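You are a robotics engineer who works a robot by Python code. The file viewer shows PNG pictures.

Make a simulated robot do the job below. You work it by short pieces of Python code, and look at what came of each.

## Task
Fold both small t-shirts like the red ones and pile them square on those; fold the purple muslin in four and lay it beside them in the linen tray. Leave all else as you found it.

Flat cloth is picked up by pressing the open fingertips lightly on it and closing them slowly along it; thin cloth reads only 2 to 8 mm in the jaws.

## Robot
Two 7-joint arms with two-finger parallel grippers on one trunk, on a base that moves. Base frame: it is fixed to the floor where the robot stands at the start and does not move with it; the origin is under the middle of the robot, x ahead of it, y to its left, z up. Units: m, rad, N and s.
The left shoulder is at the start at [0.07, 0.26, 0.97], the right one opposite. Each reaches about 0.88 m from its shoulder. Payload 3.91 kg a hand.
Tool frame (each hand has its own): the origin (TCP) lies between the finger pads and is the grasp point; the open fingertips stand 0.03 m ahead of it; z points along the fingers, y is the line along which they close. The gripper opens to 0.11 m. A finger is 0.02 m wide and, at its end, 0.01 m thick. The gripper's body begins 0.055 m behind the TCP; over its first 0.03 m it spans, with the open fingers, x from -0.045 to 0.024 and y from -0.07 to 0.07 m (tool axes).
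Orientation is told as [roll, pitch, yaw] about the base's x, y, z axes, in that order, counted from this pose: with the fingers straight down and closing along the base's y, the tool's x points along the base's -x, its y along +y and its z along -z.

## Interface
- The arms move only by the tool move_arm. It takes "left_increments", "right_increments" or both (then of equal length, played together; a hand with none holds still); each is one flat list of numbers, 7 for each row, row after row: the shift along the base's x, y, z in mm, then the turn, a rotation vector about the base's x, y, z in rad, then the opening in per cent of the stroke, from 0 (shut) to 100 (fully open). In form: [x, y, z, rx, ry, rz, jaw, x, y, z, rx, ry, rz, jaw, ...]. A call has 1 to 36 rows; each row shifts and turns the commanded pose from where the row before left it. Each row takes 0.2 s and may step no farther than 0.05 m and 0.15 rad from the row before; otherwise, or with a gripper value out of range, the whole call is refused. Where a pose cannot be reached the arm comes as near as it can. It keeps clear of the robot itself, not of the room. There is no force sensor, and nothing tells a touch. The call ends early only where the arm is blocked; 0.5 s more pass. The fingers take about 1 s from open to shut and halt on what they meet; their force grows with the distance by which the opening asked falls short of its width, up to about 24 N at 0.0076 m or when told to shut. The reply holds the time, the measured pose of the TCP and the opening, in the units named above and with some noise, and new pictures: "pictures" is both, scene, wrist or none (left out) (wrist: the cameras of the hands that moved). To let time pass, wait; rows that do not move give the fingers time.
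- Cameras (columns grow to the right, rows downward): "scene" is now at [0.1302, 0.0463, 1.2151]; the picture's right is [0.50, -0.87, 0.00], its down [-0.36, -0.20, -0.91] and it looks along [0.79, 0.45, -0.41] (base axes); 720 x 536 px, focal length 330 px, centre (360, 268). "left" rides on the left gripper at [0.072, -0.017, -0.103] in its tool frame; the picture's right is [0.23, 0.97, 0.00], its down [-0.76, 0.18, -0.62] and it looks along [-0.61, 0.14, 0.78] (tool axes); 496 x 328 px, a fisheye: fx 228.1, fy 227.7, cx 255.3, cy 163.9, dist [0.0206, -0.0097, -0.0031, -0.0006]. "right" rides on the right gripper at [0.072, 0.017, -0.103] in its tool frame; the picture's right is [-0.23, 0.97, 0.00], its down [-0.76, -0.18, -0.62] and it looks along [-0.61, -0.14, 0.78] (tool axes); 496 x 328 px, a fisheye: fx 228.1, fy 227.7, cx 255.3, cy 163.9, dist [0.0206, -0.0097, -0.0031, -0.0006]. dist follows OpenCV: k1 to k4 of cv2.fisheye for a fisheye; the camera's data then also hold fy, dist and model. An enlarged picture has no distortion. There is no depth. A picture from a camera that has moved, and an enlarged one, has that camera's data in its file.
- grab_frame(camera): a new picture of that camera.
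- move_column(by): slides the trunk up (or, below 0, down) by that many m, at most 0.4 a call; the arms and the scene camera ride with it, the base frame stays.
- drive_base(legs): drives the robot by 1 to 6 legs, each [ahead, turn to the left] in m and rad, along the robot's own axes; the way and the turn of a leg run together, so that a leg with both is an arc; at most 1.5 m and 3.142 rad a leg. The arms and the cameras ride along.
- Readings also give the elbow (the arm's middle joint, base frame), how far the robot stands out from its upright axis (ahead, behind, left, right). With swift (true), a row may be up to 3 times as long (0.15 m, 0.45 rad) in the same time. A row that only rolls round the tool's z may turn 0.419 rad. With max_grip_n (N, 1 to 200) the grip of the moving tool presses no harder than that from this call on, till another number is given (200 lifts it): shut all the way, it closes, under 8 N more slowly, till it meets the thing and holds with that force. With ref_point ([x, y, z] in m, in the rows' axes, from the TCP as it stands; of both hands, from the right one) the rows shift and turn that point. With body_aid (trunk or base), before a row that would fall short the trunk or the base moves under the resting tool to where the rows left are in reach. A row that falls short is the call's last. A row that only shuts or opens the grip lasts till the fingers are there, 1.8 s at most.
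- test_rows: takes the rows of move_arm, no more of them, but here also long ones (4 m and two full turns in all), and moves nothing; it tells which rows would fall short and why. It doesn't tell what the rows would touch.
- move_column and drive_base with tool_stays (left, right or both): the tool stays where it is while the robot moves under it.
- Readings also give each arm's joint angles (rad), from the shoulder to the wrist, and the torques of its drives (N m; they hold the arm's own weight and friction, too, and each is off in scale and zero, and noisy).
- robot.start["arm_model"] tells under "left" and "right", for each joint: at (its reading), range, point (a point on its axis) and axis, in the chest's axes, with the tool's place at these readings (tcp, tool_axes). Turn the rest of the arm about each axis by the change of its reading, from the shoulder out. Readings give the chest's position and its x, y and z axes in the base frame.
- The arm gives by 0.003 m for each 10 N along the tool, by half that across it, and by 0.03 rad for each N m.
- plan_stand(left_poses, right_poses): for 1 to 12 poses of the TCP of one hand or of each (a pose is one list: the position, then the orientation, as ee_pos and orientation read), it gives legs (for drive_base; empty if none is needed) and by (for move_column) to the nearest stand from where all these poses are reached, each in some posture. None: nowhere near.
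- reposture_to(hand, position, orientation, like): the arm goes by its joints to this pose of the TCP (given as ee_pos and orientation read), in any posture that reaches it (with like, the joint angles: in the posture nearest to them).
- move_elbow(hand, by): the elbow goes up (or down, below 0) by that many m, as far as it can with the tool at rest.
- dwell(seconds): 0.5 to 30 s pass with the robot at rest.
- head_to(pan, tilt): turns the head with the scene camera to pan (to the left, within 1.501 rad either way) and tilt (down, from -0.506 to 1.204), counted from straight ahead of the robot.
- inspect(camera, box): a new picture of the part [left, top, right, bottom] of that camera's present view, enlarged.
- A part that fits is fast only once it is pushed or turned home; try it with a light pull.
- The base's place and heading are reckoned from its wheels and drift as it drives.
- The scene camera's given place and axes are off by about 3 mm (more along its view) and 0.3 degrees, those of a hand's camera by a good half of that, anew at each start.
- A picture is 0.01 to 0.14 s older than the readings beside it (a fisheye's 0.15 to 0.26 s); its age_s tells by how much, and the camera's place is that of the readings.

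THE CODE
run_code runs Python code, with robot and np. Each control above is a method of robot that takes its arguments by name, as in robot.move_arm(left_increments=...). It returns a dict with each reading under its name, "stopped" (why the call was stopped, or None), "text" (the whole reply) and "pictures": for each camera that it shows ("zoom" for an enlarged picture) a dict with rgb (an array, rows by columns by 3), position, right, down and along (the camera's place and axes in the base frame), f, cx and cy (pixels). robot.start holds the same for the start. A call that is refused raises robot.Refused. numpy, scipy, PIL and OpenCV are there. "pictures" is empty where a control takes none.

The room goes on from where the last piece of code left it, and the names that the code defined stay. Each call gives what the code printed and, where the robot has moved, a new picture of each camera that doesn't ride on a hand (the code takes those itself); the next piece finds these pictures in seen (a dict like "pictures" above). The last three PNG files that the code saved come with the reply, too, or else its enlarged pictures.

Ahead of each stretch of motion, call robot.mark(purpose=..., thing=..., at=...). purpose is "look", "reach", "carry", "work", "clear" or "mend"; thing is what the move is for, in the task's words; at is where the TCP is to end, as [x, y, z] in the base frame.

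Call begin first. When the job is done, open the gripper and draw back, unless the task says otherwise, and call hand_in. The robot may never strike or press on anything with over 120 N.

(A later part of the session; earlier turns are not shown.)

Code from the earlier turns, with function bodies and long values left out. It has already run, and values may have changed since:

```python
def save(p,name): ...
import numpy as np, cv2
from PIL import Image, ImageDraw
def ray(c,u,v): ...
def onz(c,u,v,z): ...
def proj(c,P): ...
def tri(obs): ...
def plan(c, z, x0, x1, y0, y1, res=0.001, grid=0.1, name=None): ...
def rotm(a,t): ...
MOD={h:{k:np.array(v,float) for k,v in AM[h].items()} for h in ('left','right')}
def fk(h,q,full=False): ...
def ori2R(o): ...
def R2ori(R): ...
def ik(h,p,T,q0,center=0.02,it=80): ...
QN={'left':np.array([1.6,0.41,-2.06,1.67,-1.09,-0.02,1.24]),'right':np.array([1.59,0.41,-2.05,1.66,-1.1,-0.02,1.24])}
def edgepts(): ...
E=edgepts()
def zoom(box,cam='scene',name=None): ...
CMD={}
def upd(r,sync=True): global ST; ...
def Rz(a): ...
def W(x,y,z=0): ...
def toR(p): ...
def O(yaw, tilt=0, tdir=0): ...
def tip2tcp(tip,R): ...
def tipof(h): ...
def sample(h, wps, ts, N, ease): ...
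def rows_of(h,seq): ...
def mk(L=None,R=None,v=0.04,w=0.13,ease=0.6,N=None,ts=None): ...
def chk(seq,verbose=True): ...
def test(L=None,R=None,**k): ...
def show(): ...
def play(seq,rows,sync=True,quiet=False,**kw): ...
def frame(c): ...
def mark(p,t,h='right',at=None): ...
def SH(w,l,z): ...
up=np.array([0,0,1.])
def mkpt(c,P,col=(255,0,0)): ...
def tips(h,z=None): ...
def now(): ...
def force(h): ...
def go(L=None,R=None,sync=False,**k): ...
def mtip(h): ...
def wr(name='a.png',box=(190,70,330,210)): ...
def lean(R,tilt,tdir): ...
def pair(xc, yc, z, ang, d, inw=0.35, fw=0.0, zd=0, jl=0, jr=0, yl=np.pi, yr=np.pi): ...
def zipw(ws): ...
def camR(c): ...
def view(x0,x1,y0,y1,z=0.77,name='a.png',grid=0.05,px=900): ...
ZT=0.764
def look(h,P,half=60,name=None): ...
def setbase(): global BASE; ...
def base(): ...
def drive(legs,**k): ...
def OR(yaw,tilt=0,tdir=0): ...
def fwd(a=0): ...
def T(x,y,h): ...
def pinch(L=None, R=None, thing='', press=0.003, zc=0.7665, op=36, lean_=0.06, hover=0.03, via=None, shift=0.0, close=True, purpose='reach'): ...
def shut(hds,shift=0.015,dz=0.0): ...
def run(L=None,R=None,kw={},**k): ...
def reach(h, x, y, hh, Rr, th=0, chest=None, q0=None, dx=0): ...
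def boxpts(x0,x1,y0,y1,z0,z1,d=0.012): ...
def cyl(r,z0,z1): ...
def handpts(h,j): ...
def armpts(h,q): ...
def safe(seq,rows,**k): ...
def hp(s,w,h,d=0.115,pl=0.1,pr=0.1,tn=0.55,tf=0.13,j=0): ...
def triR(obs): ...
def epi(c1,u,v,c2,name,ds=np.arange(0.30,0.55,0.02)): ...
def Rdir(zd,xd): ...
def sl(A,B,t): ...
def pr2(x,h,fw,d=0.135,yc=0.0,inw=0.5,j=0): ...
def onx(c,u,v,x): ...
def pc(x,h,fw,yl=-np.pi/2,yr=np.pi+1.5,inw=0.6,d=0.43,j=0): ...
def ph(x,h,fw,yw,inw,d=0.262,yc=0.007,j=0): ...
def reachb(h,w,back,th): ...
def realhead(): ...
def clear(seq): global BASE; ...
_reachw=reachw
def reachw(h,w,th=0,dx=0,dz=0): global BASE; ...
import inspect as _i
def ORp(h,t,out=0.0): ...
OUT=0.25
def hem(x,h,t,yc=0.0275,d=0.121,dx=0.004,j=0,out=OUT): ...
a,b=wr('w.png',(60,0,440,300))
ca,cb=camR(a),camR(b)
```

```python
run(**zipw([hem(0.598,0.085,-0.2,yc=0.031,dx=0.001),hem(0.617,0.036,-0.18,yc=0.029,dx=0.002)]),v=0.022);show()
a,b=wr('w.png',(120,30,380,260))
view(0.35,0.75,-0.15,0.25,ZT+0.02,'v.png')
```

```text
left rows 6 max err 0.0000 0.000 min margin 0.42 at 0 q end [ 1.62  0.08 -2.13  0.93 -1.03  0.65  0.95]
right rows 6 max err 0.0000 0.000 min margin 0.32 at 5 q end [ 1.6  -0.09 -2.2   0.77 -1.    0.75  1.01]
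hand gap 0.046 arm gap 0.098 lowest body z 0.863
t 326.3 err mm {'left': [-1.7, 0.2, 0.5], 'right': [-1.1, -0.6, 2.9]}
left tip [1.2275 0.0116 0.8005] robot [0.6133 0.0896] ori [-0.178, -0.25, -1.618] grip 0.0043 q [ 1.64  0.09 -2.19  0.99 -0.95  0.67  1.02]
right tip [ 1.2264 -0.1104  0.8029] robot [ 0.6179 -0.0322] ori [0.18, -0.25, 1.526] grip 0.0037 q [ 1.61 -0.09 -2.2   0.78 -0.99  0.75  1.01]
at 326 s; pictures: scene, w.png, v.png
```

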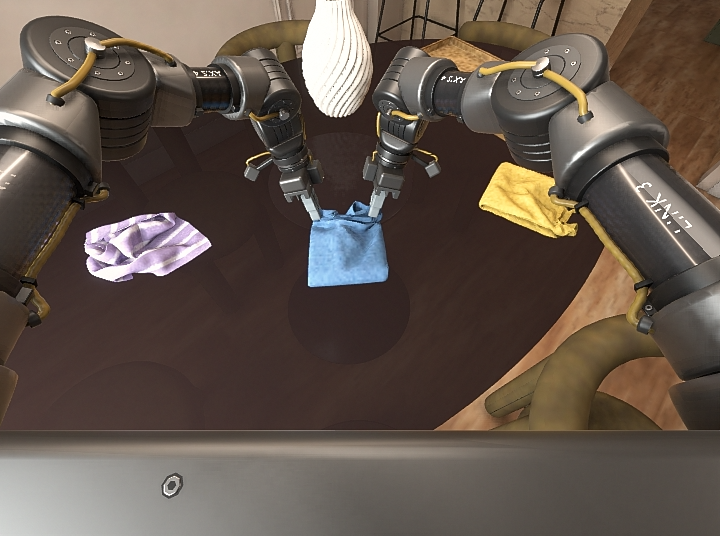

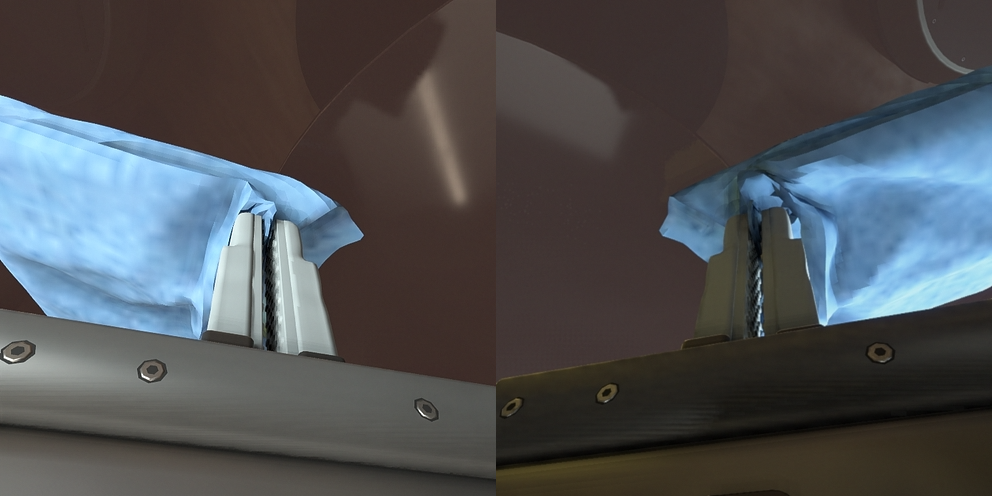

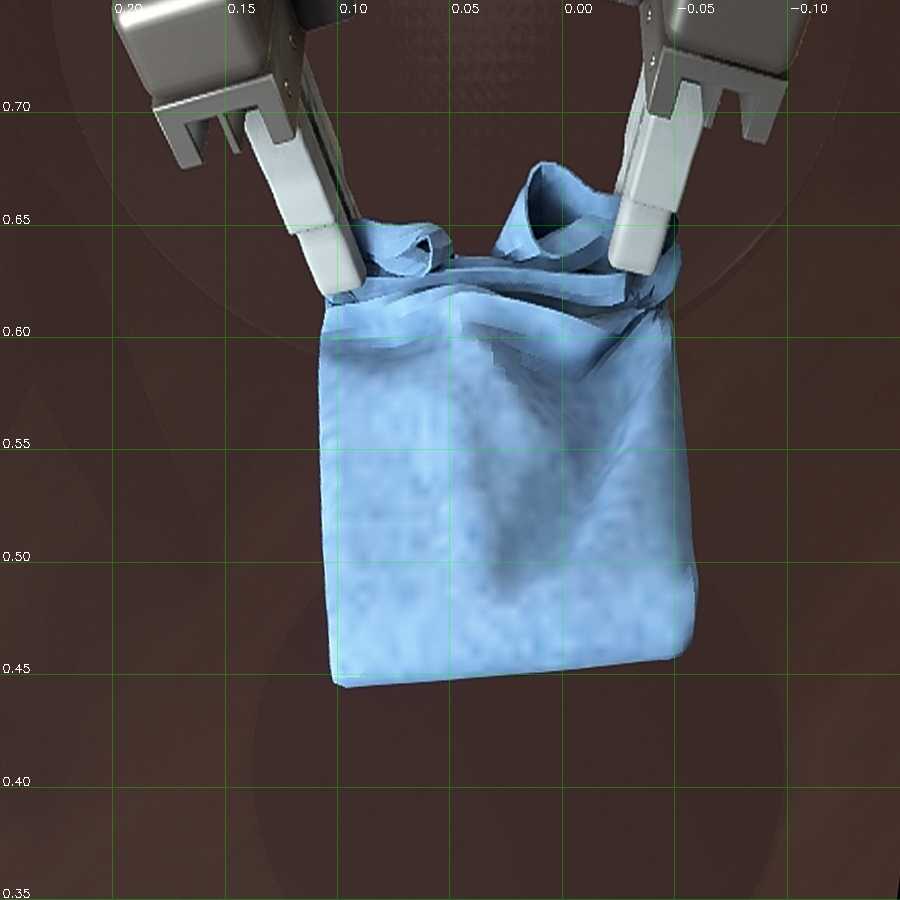

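```python
ca,cb=camR(a),camR(b)
print(onz(ca,363,235,ZT+0.006).round(3),onz(cb,660-496,233,ZT+0.006).round(3))
mark('clear','blue t-shirt',at=T(0.6,-0.12,0.17))
run(**zipw([hem(0.627,0.034,-0.15,yc=0.029,dx=0.002,j=16),hem(0.648,0.034,-0.08,yc=0.029,dx=0.002,j=17),hem(0.672,0.04,0.02,yc=0.029,dx=0.002,j=18),hem(0.665,0.085,0.1,yc=0.029,d=0.16,j=22),hem(0.59,0.13,0.1,yc=0.029,d=0.34,j=36)]),ts=[0,3,5,7,9.5,14],ease=0.1);show()
view(0.35,0.75,-0.15,0.25,ZT+0.02,'v.png')
a,b=wr('w.png',(100,60,400,300))
```

```text
[0.663 0.084 0.77 ] [ 0.666 -0.022  0.77 ]
left rows 14 max err 0.0000 0.000 min margin 0.41 at 13 q end [ 1.81  0.58 -1.93  1.65 -1.06  0.21  1.13]
right rows 14 max err 0.0000 0.000 min margin 0.29 at 5 q end [ 1.8   0.44 -1.91  1.59 -1.05  0.21  1.21]
hand gap 0.048 arm gap 0.098 lowest body z 0.863
t 329.5 err mm {'left': [-0.9, -2.2, -2.1], 'right': [-4.3, -0.5, 2.6]}
left tip [1.2047 0.1199 0.8919] robot [0.5854 0.1968] ori [0.106, -0.25, -1.617] grip 0.0397 q [ 1.89  0.55 -2.09  1.68 -0.92  0.24  1.18]
right tip [ 1.1932 -0.2185  0.8966] robot [ 0.5899 -0.1418] ori [-0.106, -0.248, 1.523] grip 0.0399 q [ 1.85  0.43 -2.01  1.63 -0.96  0.22  1.26]
at 330 s; pictures: scene, v.png, w.png
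```

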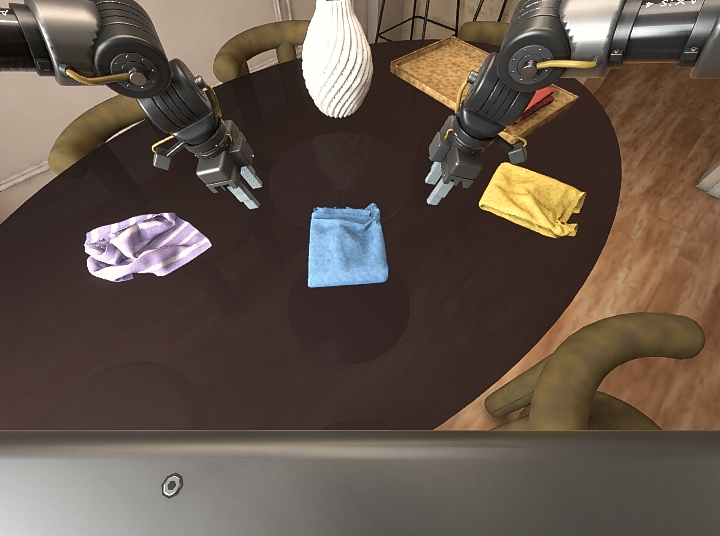

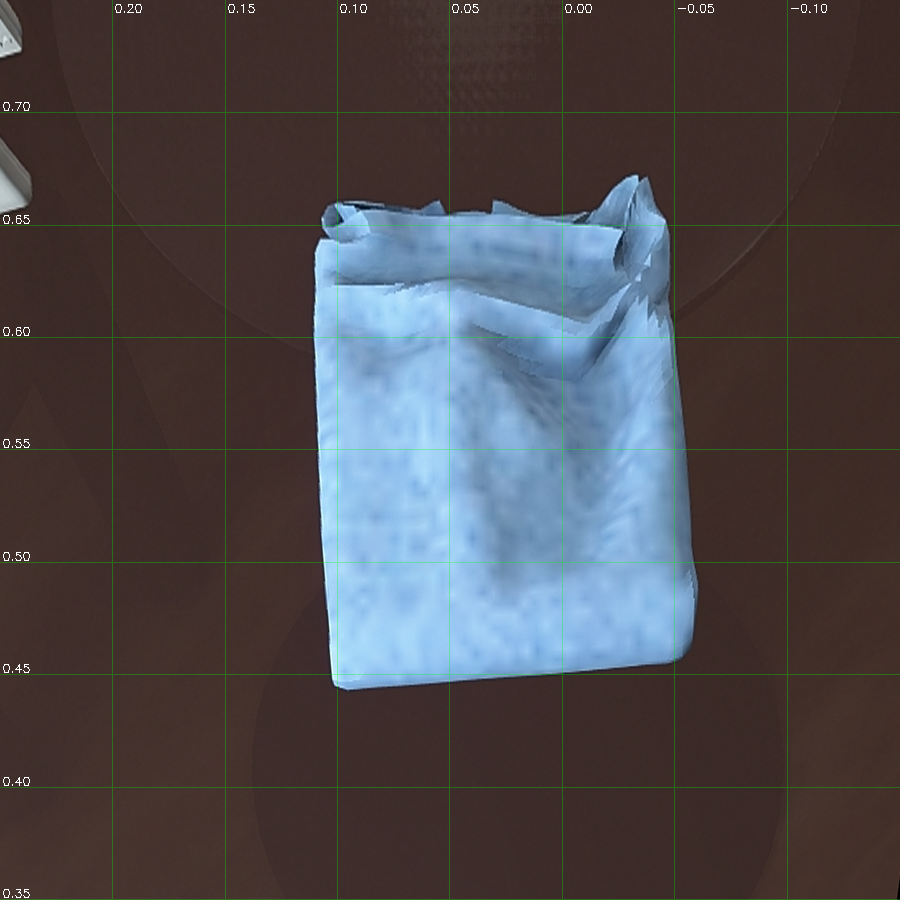

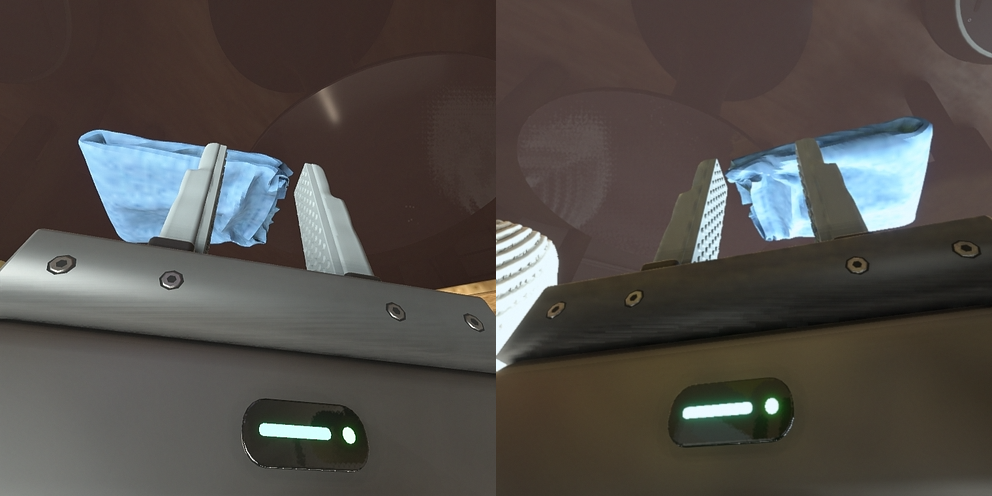

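```python
s=zoom((295,190,405,300),'scene','s.png')
a=look('left',W(0.62,0.04,0.785),45);b=look('right',W(0.62,0.0,0.785),45)
Image.fromarray(np.hstack([a['rgb'],b['rgb']])).save('w.png')
m=zoom((70,190,230,300),'scene','m.png')
```

```text
at 330 s; pictures: s.png, w.png, m.png
```

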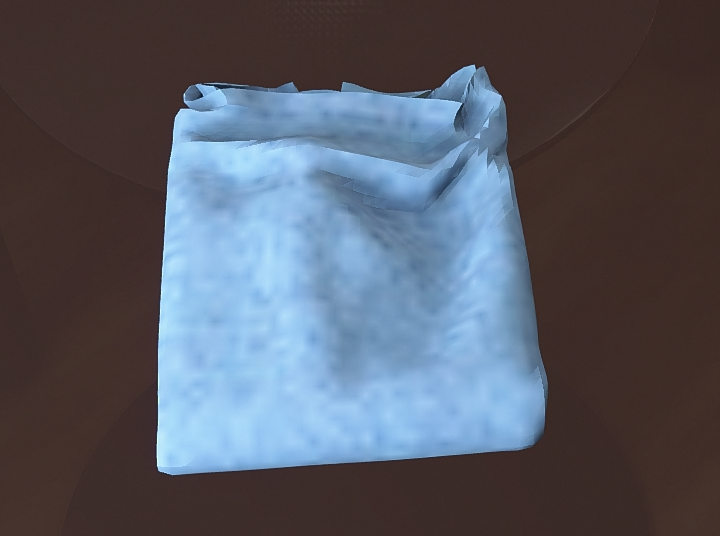

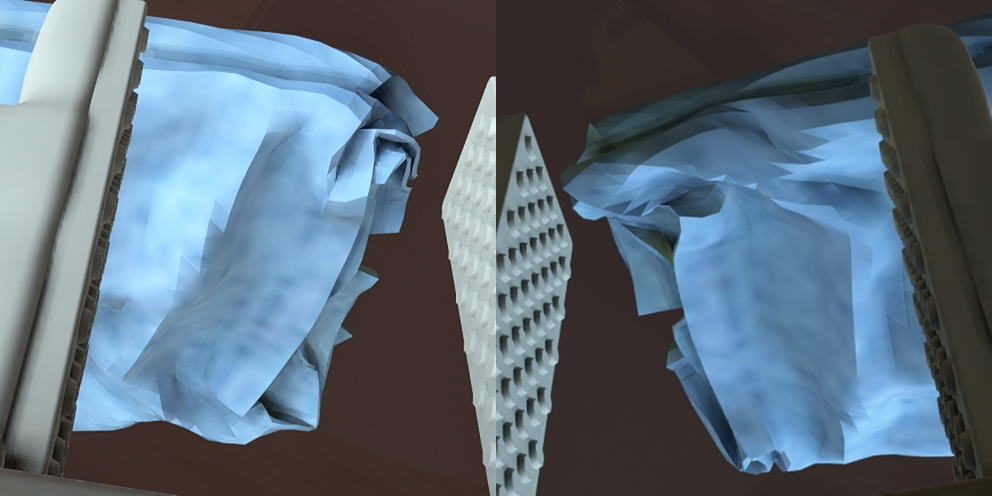

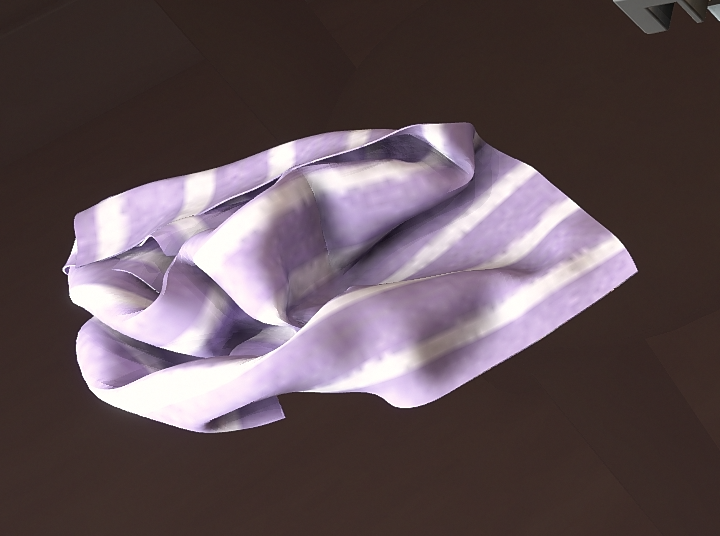

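```python
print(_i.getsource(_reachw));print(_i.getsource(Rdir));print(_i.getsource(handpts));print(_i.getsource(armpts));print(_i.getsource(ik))
print([ (j['range']) for j in robot.start['arm_model']['left']['joints']] if 'joints' in robot.start['arm_model']['left'] else robot.start['arm_model']['left'])
print(base(),QN)
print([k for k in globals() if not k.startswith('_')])
```

```text
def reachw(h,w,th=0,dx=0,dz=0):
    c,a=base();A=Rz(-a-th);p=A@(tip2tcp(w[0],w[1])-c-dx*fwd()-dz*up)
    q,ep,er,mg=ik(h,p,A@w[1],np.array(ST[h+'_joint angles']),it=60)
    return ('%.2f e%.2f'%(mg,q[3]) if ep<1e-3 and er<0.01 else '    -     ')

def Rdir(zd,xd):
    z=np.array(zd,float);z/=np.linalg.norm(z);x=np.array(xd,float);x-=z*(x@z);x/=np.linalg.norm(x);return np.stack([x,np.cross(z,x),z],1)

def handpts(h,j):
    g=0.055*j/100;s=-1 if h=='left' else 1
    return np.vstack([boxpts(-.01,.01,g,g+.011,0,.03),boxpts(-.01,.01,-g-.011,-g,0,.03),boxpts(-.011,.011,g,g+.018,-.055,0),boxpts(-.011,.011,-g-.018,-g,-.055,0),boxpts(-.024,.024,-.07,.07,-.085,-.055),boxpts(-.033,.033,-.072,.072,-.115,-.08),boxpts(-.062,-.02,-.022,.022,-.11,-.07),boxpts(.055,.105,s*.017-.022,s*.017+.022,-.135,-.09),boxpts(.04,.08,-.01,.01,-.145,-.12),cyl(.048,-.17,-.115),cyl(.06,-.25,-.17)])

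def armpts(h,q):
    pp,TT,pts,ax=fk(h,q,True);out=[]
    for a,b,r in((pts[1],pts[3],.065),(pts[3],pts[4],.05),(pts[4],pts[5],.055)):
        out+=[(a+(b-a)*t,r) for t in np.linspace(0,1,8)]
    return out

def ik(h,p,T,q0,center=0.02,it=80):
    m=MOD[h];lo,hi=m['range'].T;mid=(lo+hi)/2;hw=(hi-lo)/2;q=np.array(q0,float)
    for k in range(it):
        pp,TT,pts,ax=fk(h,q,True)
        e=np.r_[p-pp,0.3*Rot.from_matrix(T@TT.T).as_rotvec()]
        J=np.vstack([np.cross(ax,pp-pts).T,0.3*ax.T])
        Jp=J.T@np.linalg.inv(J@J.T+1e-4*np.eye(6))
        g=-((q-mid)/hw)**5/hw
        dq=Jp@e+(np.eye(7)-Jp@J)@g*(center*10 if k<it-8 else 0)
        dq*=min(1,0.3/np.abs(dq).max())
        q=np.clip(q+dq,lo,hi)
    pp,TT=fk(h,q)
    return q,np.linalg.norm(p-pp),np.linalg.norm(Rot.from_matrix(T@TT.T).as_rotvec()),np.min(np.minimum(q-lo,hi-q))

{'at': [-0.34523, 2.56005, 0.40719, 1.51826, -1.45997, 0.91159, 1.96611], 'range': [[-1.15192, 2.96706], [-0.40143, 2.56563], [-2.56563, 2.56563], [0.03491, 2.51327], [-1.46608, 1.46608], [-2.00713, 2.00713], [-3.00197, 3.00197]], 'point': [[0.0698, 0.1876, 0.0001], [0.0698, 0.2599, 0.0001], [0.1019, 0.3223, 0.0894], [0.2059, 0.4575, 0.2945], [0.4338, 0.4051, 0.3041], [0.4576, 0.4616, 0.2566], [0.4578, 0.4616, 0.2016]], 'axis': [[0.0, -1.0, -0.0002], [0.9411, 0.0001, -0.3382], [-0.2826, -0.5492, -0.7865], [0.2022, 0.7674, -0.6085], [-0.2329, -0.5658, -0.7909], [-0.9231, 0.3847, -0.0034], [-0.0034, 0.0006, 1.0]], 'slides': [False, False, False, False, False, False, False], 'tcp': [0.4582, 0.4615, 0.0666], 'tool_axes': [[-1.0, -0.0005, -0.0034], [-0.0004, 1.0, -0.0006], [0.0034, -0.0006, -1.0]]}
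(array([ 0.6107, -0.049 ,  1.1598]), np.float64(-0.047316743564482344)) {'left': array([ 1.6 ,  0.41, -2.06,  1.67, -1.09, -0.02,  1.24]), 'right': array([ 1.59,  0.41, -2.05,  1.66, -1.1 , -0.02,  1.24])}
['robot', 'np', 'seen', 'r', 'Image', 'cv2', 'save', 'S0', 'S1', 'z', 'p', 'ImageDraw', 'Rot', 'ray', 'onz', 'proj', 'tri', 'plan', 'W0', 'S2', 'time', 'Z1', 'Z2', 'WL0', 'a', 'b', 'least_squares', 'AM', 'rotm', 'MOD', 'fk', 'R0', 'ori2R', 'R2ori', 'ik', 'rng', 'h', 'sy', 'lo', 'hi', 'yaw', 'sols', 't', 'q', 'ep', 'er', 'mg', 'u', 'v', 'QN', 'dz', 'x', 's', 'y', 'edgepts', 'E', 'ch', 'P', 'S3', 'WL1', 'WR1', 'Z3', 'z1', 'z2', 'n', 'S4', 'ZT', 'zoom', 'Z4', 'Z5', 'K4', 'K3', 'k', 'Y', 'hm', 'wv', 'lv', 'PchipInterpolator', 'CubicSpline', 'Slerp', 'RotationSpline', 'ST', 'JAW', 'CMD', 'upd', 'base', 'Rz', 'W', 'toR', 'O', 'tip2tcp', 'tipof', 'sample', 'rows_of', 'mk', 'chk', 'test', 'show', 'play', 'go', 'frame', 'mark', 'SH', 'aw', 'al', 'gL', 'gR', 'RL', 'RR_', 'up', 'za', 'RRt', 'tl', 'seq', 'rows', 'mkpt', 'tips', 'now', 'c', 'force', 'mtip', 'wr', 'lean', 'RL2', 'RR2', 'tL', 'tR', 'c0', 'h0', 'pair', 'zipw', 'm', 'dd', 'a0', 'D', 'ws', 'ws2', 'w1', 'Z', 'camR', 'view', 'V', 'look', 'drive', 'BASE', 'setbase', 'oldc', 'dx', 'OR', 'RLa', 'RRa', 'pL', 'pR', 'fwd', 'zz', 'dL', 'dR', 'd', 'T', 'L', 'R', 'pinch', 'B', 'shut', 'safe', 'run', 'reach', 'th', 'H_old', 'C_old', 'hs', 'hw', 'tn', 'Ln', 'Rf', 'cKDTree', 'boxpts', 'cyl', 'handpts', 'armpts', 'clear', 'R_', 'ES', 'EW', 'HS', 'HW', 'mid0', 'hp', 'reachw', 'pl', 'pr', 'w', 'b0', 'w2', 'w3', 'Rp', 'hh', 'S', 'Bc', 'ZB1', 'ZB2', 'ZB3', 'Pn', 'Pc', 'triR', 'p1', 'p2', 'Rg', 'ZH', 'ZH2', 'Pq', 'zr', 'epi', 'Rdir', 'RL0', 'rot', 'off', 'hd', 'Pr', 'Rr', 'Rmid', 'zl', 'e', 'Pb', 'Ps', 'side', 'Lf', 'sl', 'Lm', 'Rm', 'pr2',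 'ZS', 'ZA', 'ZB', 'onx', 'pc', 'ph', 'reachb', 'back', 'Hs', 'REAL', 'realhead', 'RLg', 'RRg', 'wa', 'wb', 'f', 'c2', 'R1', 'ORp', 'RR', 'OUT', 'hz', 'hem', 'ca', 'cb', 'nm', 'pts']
at 330 s; pictures: none, as the robot has not moved
```

```python
def ikb(h,tip,R_,cz=1.16,q0=None,seeds=0):
    # tip and R_ in a robot frame (floor origin); returns best (margin,q)
    p=tip2tcp(np.array(tip,float),R_)-np.array([0,0,cz]);best=None
    lo,hi=MOD[h]['range'].T;rg=np.random.default_rng(0)
    for q in [QN[h] if q0 is None else q0]+[rg.uniform(lo,hi) for _ in range(seeds)]:
        q,ep,er,mg=ik(h,p,R_,q,it=60)
        if ep<1e-3 and er<0.01 and(best is None or mg>best[0]): best=(mg,q)
    return best
def RH(hd,pitch=0.0,side=1):
    # level hand pointing along hd (pitched down by pitch), closing vertically; camera to the left (side=1) or right
    return Rdir([np.cos(hd)*np.cos(pitch),np.sin(hd)*np.cos(pitch),-np.sin(pitch)],[-side*np.sin(hd),side*np.cos(hd),0])
for cz in(1.16,1.06,0.96):
  for hd in(0,-0.5,-1.0):
    for y in(0.0,0.15):
      o=[]
      for x in(0.45,0.55,0.65,0.75):
        bb=ikb('left',(x,y,0.785),RH(hd,0.1,1),cz)
        o.append('   -  ' if bb is None else '%.2f  '%bb[0])
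      print(cz,hd,y,o,None if bb is None else bb[1].round(2))
```

```text
1.16 0 0.0 ['   -  ', '0.07  ', '0.21  ', '0.19  '] [ 1.23 -0.11 -2.38  0.97  0.25 -1.21  0.57]
1.16 0 0.15 ['   -  ', '0.01  ', '   -  ', '0.39  '] [ 1.1   0.28 -2.18  1.16  0.88 -0.96 -0.13]
1.16 -0.5 0.0 ['   -  ', '   -  ', '0.67  ', '0.60  '] [ 0.98  0.2  -1.81  1.02  0.6  -0.31 -0.3 ]
1.16 -0.5 0.15 ['0.43  ', '0.65  ', '0.76  ', '0.84  '] [ 0.95  0.5  -1.73  1.16  0.58 -0.12 -0.3 ]
1.16 -1.0 0.0 ['0.59  ', '0.86  ', '0.84  ', '0.58  '] [ 1.    0.18 -1.66  0.66  0.34  0.52 -0.28]
1.16 -1.0 0.15 ['0.59  ', '0.86  ', '0.89  ', '0.61  '] [ 0.98  0.4  -1.64  0.65  0.39  0.74 -0.22]
1.06 0 0.0 ['   -  ', '   -  ', '0.34  ', '0.30  '] [ 1.49 -0.05 -2.27  1.29 -0.21 -1.31  0.9 ]
1.06 0 0.15 ['   -  ', '0.00  ', '0.27  ', '0.04  '] [ 1.55  0.25 -2.53  1.52  0.53 -1.27  0.42]
1.06 -0.5 0.0 ['   -  ', '0.09  ', '0.72  ', '0.72  '] [ 1.15  0.32 -1.79  1.35  0.49 -0.52 -0.3 ]
1.06 -0.5 0.15 ['   -  ', '0.36  ', '0.67  ', '0.87  '] [ 1.11  0.63 -1.69  1.47  0.44 -0.3  -0.31]
1.06 -1.0 0.0 ['0.31  ', '0.59  ', '0.92  ', '0.76  '] [ 1.16  0.36 -1.66  1.09  0.22  0.27 -0.27]
1.06 -1.0 0.15 ['0.31  ', '0.59  ', '0.94  ', '0.92  '] [ 1.15  0.6  -1.64  1.09  0.23  0.51 -0.24]
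0.96 0 0.0 ['   -  ', '   -  ', '   -  ', '0.43  '] [ 1.63  0.03 -2.03  1.45 -0.56 -1.32  1.01]
0.96 0 0.15 ['   -  ', '0.08  ', '0.39  ', '0.19  '] [ 1.77  0.33 -2.37  1.72  0.06 -1.28  0.69]
0.96 -0.5 0.0 ['0.01  ', '0.28  ', '0.59  ', '0.79  '] [ 1.34  0.39 -1.75  1.55  0.31 -0.66 -0.19]
0.96 -0.5 0.15 ['   -  ', '0.15  ', '0.48  ', '0.85  '] [ 1.28  0.72 -1.64  1.66  0.25 -0.43 -0.22]
0.96 -1.0 0.0 ['0.11  ', '0.41  ', '0.77  ', '0.85  '] [ 1.31  0.45 -1.6   1.3   0.07  0.14 -0.2 ]
0.96 -1.0 0.15 ['0.11  ', '0.41  ', '0.77  ', '0.97  '] [ 1.31  0.7  -1.6   1.3   0.07  0.4  -0.19]
at 330 s; pictures: none, as the robot has not moved
```

```python
def slideR(yaw,t): return lean(OR(yaw),t,base()[1]+yaw+np.pi)   # tilt away from the camera side
y0=2*np.pi-0.45
P0=np.array([0.535,0.025]);P1=np.array([0.238,0.18])
ws=[]
for s in np.linspace(0,1,9):
    p=P0+(P1-P0)*s+np.array([0,-0.02])*np.sin(np.pi*s);t=0.5*np.clip((s-0.55)/0.45,0,1)
    ws.append((T(*p,0.013+0.01*np.sin(t)),slideR(y0-np.pi*s,t),88))
    print(s,p.round(3),reachw('left',ws[-1]))
print(onz(camR(frame('scene')),360,430,ZT))
Zm=view(0.4,0.75,0.28,0.68,ZT+0.005,'v.png')
```

```text
0.0 [0.535 0.025] 0.30 e1.37
0.125 [0.498 0.037] 0.34 e1.58
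0.25 [0.461 0.05 ] 0.37 e1.76
0.375 [0.424 0.065] 0.38 e1.92
0.5 [0.386 0.082] 0.38 e2.08
0.625 [0.349 0.103] 0.26 e2.26
0.75 [0.312 0.127] 0.03 e2.48
0.875 [0.275 0.153]     -     
1.0 [0.238 0.18 ]     -     
[ 0.1885 -0.0015  0.764 ]
at 330 s; pictures: v.png
```

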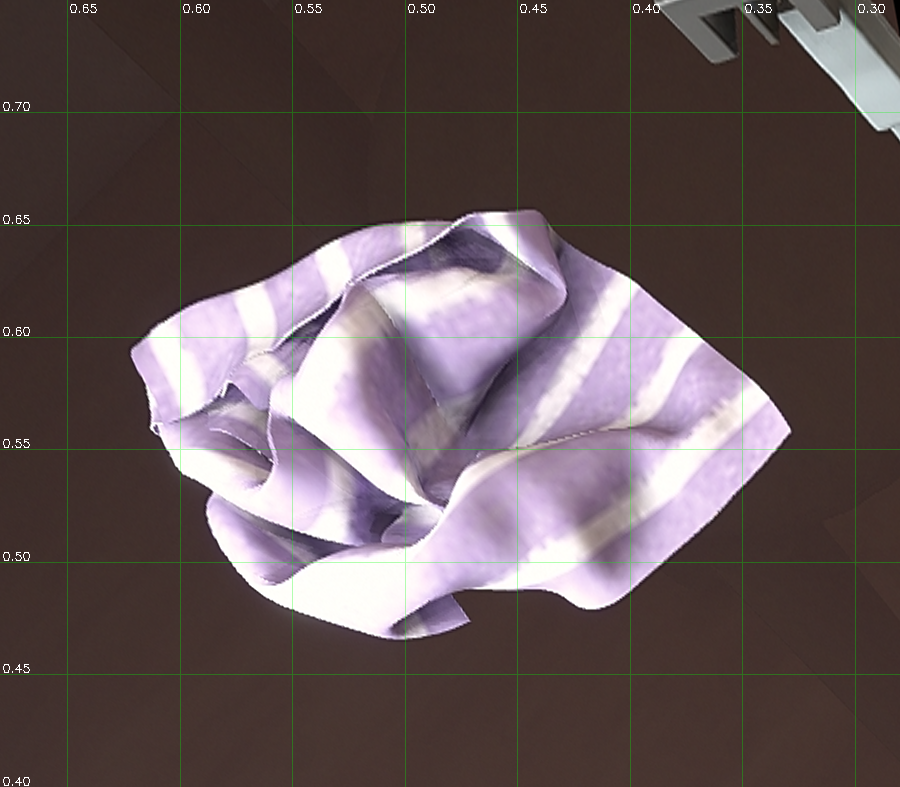

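```python
def slideR(yaw,t): return lean(OR(yaw),t,base()[1]+yaw)   # fingers point away from the camera side
for P1,tm in((np.array([0.238,0.18]),0.55),(np.array([0.245,0.15]),0.5)):
  ws=[]
  for s in np.linspace(0,1,9):
    p=P0+(P1-P0)*s+np.array([0,-0.02])*np.sin(np.pi*s);t=tm*np.clip((s-0.6)/0.4,0,1)
    ws.append((T(*p,0.013+0.01*np.sin(t)),slideR(y0-np.pi*s,t),88))
    print(s,p.round(3),reachw('left',ws[-1]))
ell=lambda p:((np.array(p[:2])-[1.43,-0.04])@[0.66,-0.751]/0.93)**2+((np.array(p[:2])-[1.43,-0.04])@[0.751,0.66]/0.61)**2
print([ (y,round(min((x for x in np.arange(0,0.5,0.005) if ell(W(x,y))<1)),3)) for y in(-0.25,-0.1,0,0.1,0.18,0.26,0.35)])
print(type(E),np.shape(E))
```

```text
0.0 [0.535 0.025] 0.30 e1.37
0.125 [0.498 0.037] 0.34 e1.58
0.25 [0.461 0.05 ] 0.37 e1.76
0.375 [0.424 0.065] 0.38 e1.92
0.5 [0.386 0.082] 0.38 e2.08
0.625 [0.349 0.103] 0.28 e2.23
0.75 [0.312 0.127] 0.24 e2.27
0.875 [0.275 0.153] 0.25 e2.26
1.0 [0.238 0.18 ] 0.26 e2.25
0.0 [0.535 0.025] 0.30 e1.37
0.125 [0.499 0.033] 0.34 e1.56
0.25 [0.462 0.042] 0.37 e1.74
0.375 [0.426 0.053] 0.38 e1.89
0.5 [0.39  0.067] 0.38 e2.04
0.625 [0.354 0.085] 0.33 e2.18
0.75 [0.318 0.105] 0.28 e2.24
0.875 [0.281 0.127] 0.28 e2.23
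1.0 [0.245 0.15 ] 0.29 e2.22
[(-0.25, np.float64(0.275)), (-0.1, np.float64(0.175)), (0, np.float64(0.125)), (0.1, np.float64(0.085)), (0.18, np.float64(0.06)), (0.26, np.float64(0.045)), (0.35, np.float64(0.04))]
<class 'numpy.ndarray'> (23, 2)
at 330 s; pictures: none, as the robot has not moved
```

```python
Rs0=slideR(y0,0)
mark('reach','blue t-shirt',at=T(*P0,0.043))
run(L=[(T(0.545,0.05,0.075),sl(CMD['left'][1],Rs0,0.9),80),(T(*P0,0.04),Rs0,88),(T(*P0,0.0135),Rs0,88)],
    R=[(T(0.53,-0.22,0.14),ORp('right',0,0.2),36),(T(0.52,-0.23,0.14),ORp('right',0,0.2),36),(T(0.52,-0.23,0.14),ORp('right',0,0.2),36)],ts=[0,7,9,11.5],ease=0.5);show()
z=look('left',T(*P0,0.02),100,'lz.png')
```

```text
left rows 15 max err 0.0000 0.000 min margin 0.30 at 14 q end [ 1.61 -0.01 -1.99  1.37 -1.17  0.12  2.52]
right rows 15 max err 0.0000 0.000 min margin 0.38 at 14 q end [ 1.91  0.65 -2.01  1.85 -1.09  0.27  1.21]
hand gap 0.149 arm gap 0.159 lowest body z 0.863
t 332.9 err mm {'left': [-0.7, 0.0, 1.2], 'right': [-2.1, -1.4, 0.8]}
left tip [ 1.1457 -0.0493  0.7787] robot [0.5344 0.025 ] ori [0.002, -0.002, -0.499] grip 0.0966 q [ 1.61 -0.01 -1.99  1.37 -1.17  0.12  2.52]
right tip [ 1.1172 -0.3047  0.9048] robot [ 0.5181 -0.2314] ori [-0.005, -0.203, 1.525] grip 0.0399 q [ 1.94  0.65 -2.06  1.87 -1.05  0.28  1.23]
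at 333 s; pictures: scene, lz.png
```

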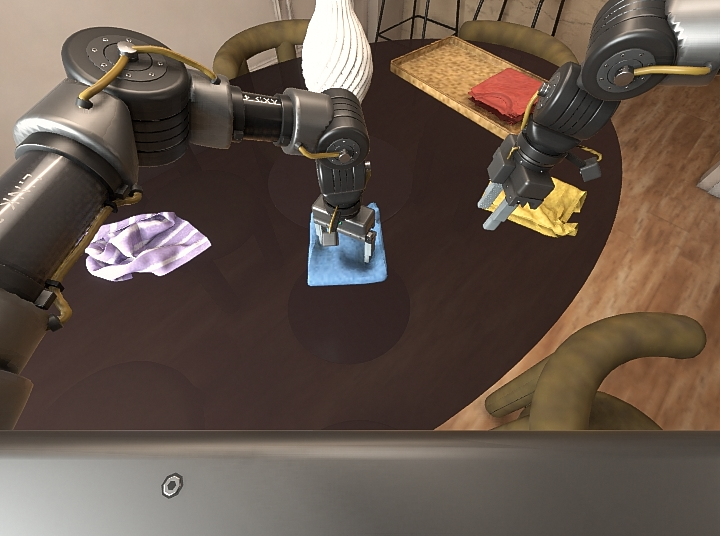

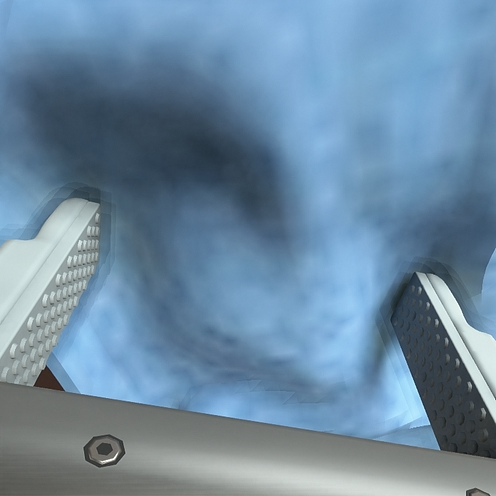

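```python
P1=np.array([0.225,0.18]);tm=0.57
def sw(s):
    p=P0+(P1-P0)*s+np.array([0,-0.02])*np.sin(np.pi*s);t=tm*np.clip((s-0.6)/0.4,0,1)
    return (T(*p,0.013+0.01*np.sin(t)),slideR(y0-np.pi*s,t),88)
mark('carry','blue t-shirt',at=sw(1)[0]+0.03*up)
run(L=[sw(s) for s in np.linspace(0,0.5,5)[1:]],w=0.11,ease=0.4);show()
z=look('left',tipof('left'),120,'lz.png')
```

```text
left rows 15 max err 0.0000 0.000 min margin 0.31 at 0 q end [ 1.68  0.11 -2.08  2.1  -1.08 -0.15  1.48]
hand gap 0.156 arm gap 0.161 lowest body z 0.862
t 336.3 err mm {'left': [-0.3, -0.9, 0.4]}
left tip [0.9941 0.0144 0.7774] robot [0.38   0.0814] ori [0.008, 0.0, -2.067] grip 0.0966 q [ 1.71  0.1  -2.13  2.11 -1.03 -0.15  1.48]
right tip [ 1.1172 -0.3048  0.9046] robot [ 0.5181 -0.2315] ori [-0.005, -0.203, 1.525] grip 0.0399 q [ 1.94  0.65 -2.06  1.87 -1.04  0.27  1.22]
at 336 s; pictures: scene, lz.png
```

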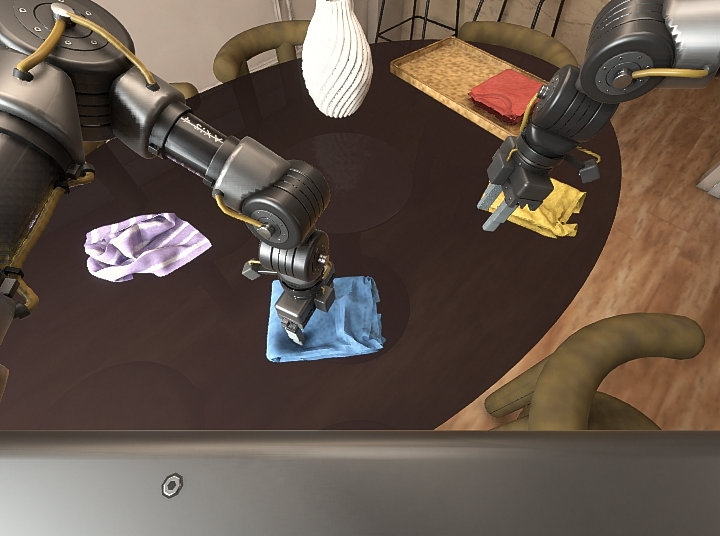

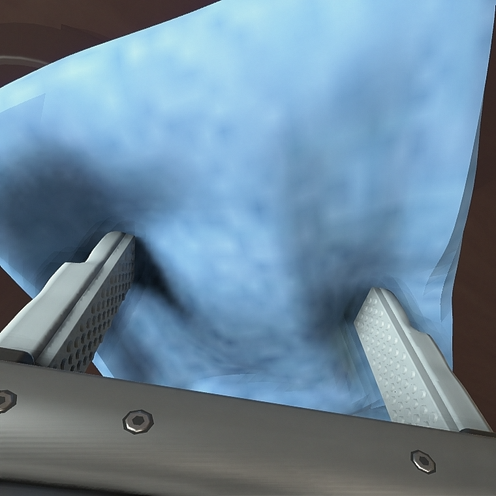

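```python
run(L=[sw(s) for s in np.linspace(0.5,1,6)[1:]],w=0.11,ease=0.4);show()
c=frame('left');Image.fromarray(c['rgb']).resize((992,656),Image.LANCZOS).save('l.png')
c2=frame('right');Image.fromarray(c2['rgb']).resize((992,656),Image.LANCZOS).save('r.png')
```

```text
left rows 16 max err 0.0000 0.000 min margin 0.22 at 8 q end [ 1.59  0.18 -2.15  2.27 -1.1   0.23 -0.02]
hand gap 0.243 arm gap 0.243 lowest body z 0.827
t 340.2 err mm {'left': [-0.6, 0.8, -0.5]}
left tip [0.8434 0.1209 0.7819] robot [0.2245 0.1807] ori [0.0, -0.567, 2.643] grip 0.0966 q [ 1.65  0.14 -2.24  2.28 -1.    0.22 -0.02]
right tip [ 1.1173 -0.3049  0.9047] robot [ 0.5182 -0.2316] ori [-0.005, -0.203, 1.525] grip 0.0399 q [ 1.94  0.65 -2.06  1.87 -1.05  0.27  1.23]
at 340 s; pictures: scene, l.png, r.png
```

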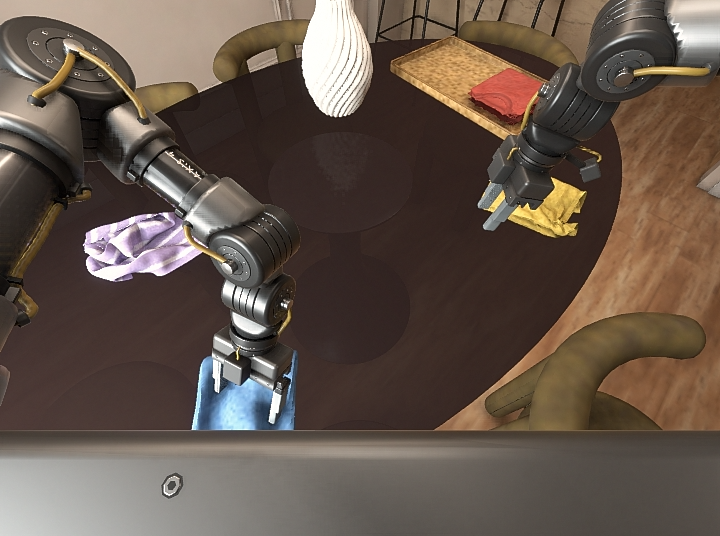

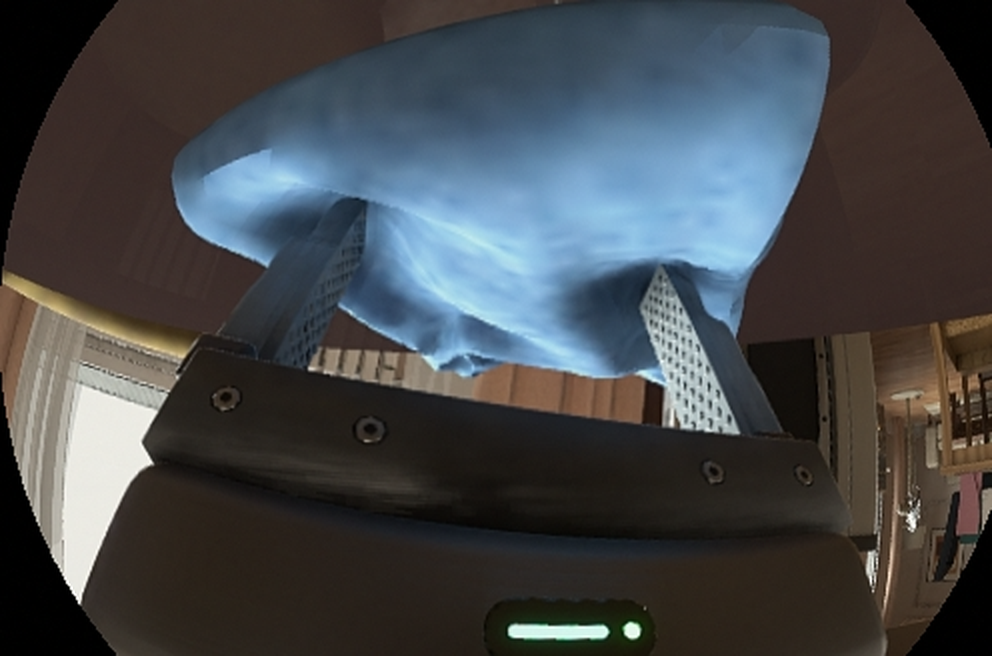

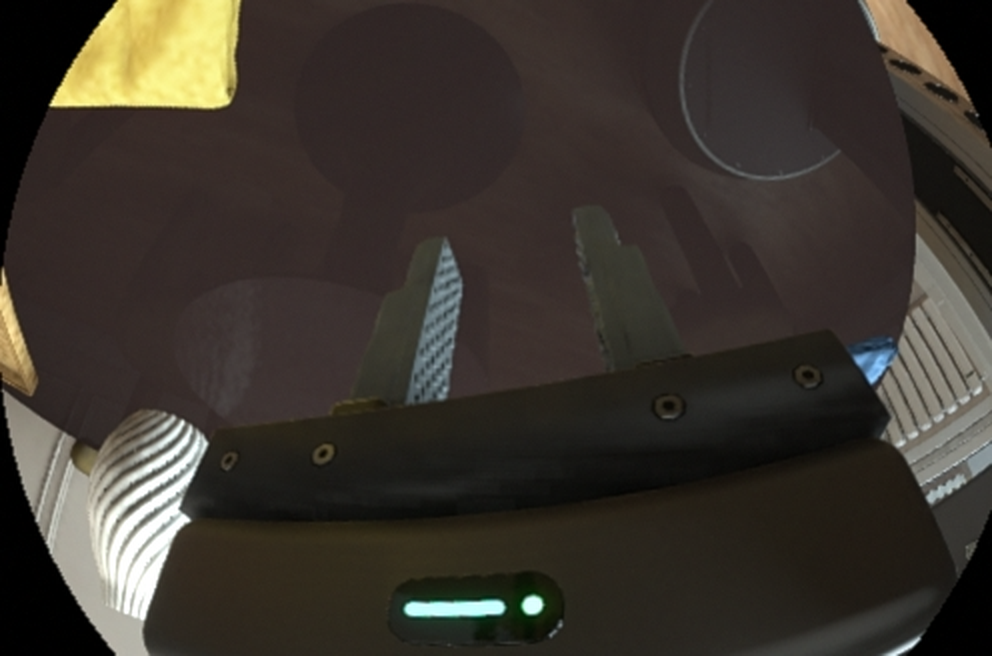

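```python
t0=tipof('left');R0_=CMD['left'][1]
mark('clear','blue t-shirt',at=T(0.5,0.2,0.18))
run(L=[(t0+0.035*up-0.01*R0_[:,2],R0_,88),(T(0.36,0.2,0.11),OR(np.pi-0.2),60),(T(0.50,0.2,0.15),OR(np.pi),40)],ease=0.5)
mark('reach','purple muslin',at=W(0.5*np.cos(.65)-0.2*np.sin(.65),0.5*np.sin(.65)+0.2*np.cos(.65),ZT+0.18))
drive([[0,0.63]]);show();print(base())
Zm=view(0.55,0.92,-0.17,0.25,ZT+0.01,'v.png')
```

```text
left rows 11 max err 0.0000 0.000 min margin 0.04 at 4 q end [ 2.02  0.44 -2.11  1.92 -1.12  0.27 -0.13]
hand gap 0.276 arm gap 0.288 lowest body z 0.852
t 342.8 err mm {'left': [1.6, -0.5, -1.6]}
t 345.1 base [0.6138, -0.0457, 0.605] (array([ 0.6112, -0.0516,  1.1596]), np.float64(0.6061708217577498))
left tip [0.9079 0.3983 0.9131] robot [0.5001 0.2007] ori [0.001, -0.001, -2.531] grip 0.0436 q [ 2.03  0.44 -2.14  1.93 -1.09  0.27 -0.13]
right tip [1.1669 0.0546 0.9031] robot [ 0.5171 -0.2293] ori [-0.004, -0.201, 2.181] grip 0.0399 q [ 1.94  0.65 -2.06  1.87 -1.05  0.27  1.23]
(array([ 0.6112, -0.0516,  1.1596]), np.float64(0.6061708217577498))
at 345 s; pictures: scene, v.png
```

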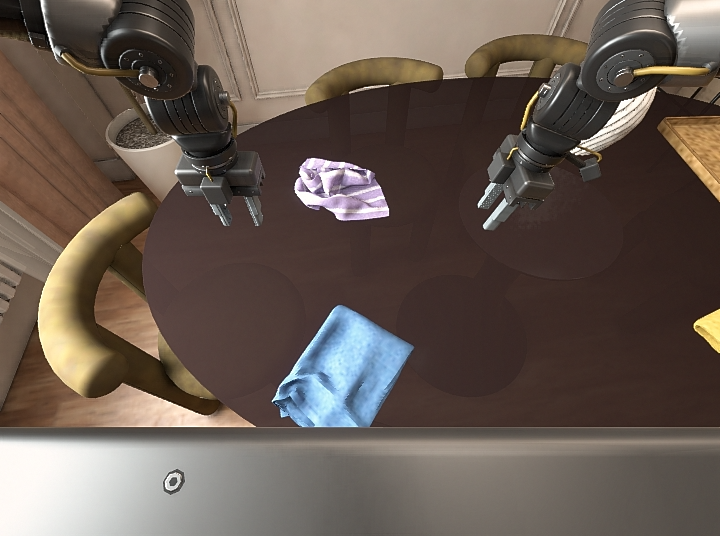

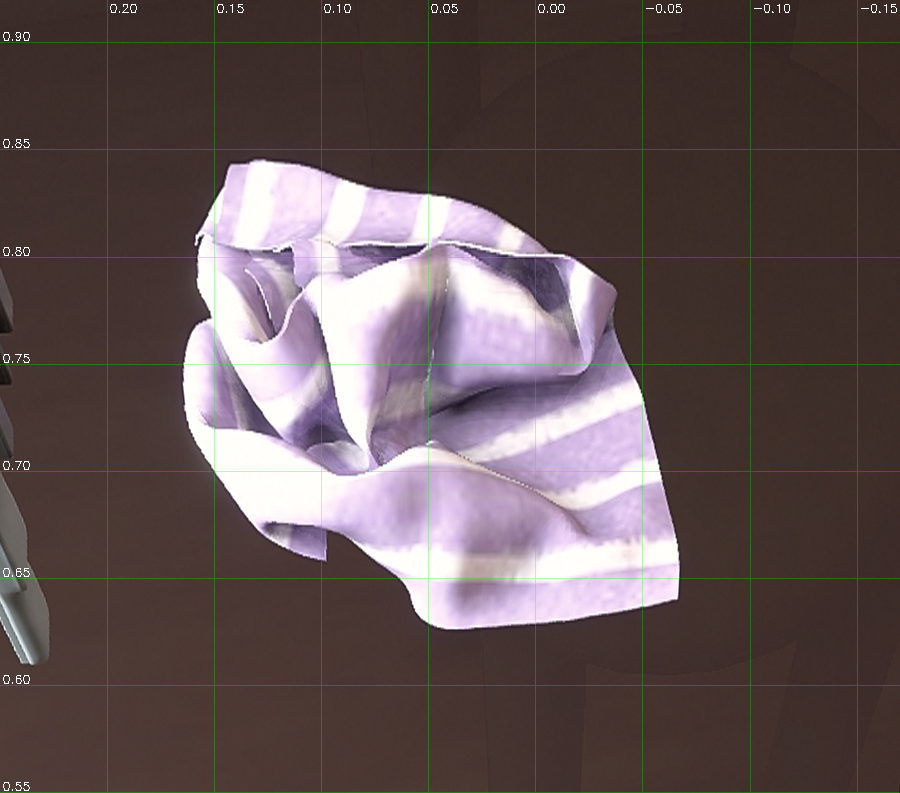

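```python
Zs=zoom((285,148,400,232),'scene','s.png')
zl=look('left',T(0.72,0.06,0.02),55,'lz.png');zr=look('right',T(0.72,0.06,0.02),55,'rz.png')
```

```text
at 345 s; pictures: s.png, lz.png, rz.png
```

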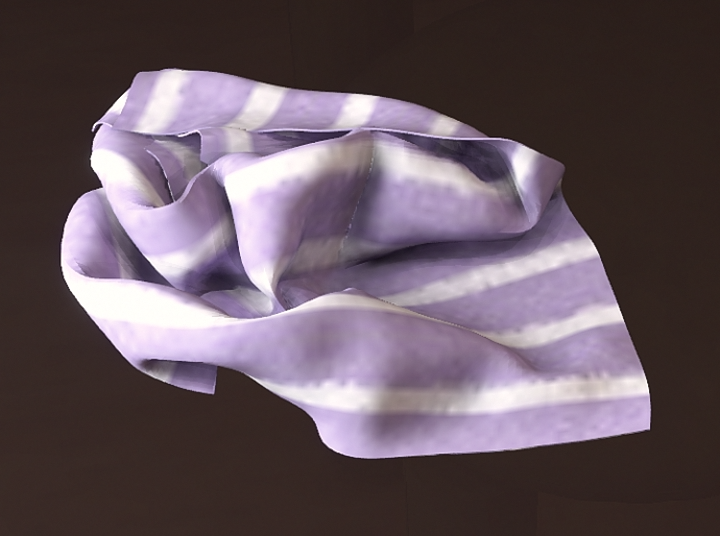

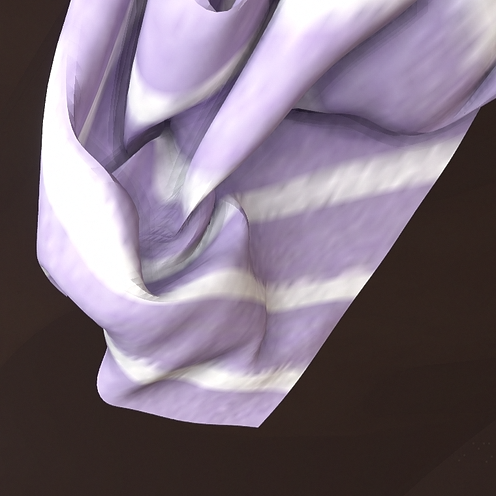

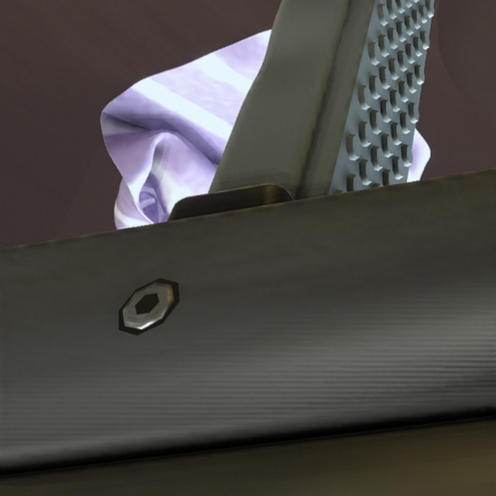

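```python
c1=onz(camR(Zs),650,430,0.765);print(c1,onz(camR(zl),260,427,0.765),onz(camR(Zs),560,443,0.765),onz(camR(Zs),213,394,0.765))
print(triR([(Zs,650,430),(zl,260,427)]) if False else '')
```

```text
[ 0.6481 -0.0675  0.765 ] [ 0.6461 -0.0791  0.765 ] [ 0.6416 -0.0332  0.765 ] [0.6665 0.0996 0.765 ]
at 345 s; pictures: none, as the robot has not moved
```

```python
print(triR([(Zs,650,430),(zl,260,427)]))
print(triR([(Zs,647,385),(zl,298,376)]))
print(triR([(Zs,622,313),(zl,362,285)]))
```

```text
(array([ 0.6423, -0.0674,  0.774 ]), [0.0019, 0.0019])
(array([ 0.6679, -0.0676,  0.7706]), [0.0016, 0.0016])
(array([ 0.7032, -0.059 ,  0.7724]), [0.0009, 0.0009])
at 345 s; pictures: none, as the robot has not moved
```

```python
RR=ORp('right',0.04,0.1)
mark('reach','purple muslin',at=T(0.655,-0.052,0.03))
run(R=[(T(0.645,-0.07,0.065),RR,40),(T(0.655,-0.052,0.028),RR,40),(T(0.655,-0.052,0.0005),RR,40)],ts=[0,5,7,10],ease=0.5);show()
z=zoom((170,60,340,230),'right','rz.png')
```

```text
right rows 11 max err 0.0000 0.000 min margin 0.31 at 10 q end [ 1.52 -0.09 -2.06  0.73 -1.09  0.35  0.94]
hand gap 0.173 arm gap 0.157 lowest body z 0.844
t 347.8 err mm {'right': [-0.7, 0.3, 2.4]}
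left tip [0.9074 0.3988 0.9131] robot [0.5    0.2014] ori [0.001, -0.001, -2.531] grip 0.0436 q [ 2.03  0.44 -2.14  1.93 -1.09  0.27 -0.13]
right tip [1.1783 0.2792 0.7669] robot [ 0.6545 -0.0512] ori [-0.037, -0.105, 2.17] grip 0.0436 q [ 1.58 -0.09 -2.2   0.82 -0.96  0.44  1.07]
at 348 s; pictures: scene, rz.png
```

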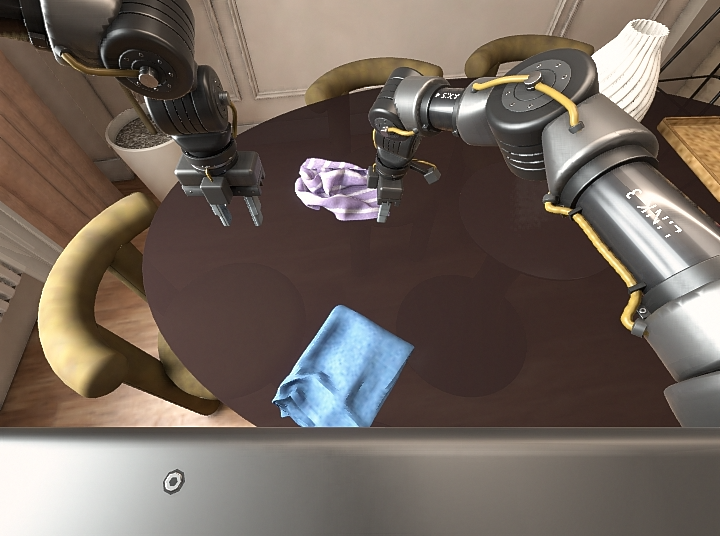

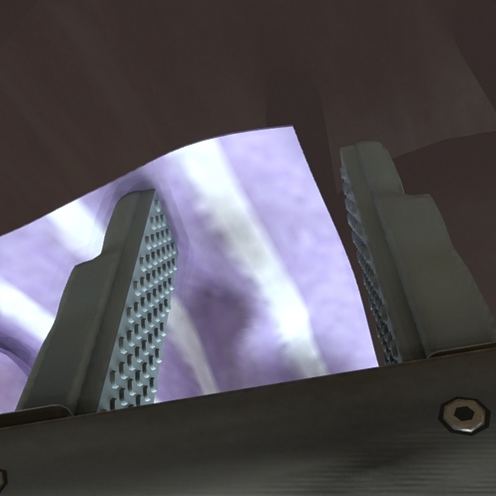

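```python
shut({'right':0},0.012)
z=zoom((170,60,340,230),'right','rz.png')
```

```text
t 349.4 err mm {'right': [0.5, 1.3, 1.9]}
left tip [0.9066 0.4001 0.9121] robot [0.5001 0.2029] ori [0.001, 0.001, -2.531] grip 0.0436 q [ 2.03  0.44 -2.14  1.93 -1.09  0.27 -0.13]
right tip [1.1895 0.2871 0.7666] robot [ 0.6682 -0.0511] ori [-0.042, -0.101, 2.175] grip 0.0025 q [ 1.56 -0.14 -2.26  0.69 -0.96  0.52  1.03]
at 350 s; pictures: scene, rz.png
```

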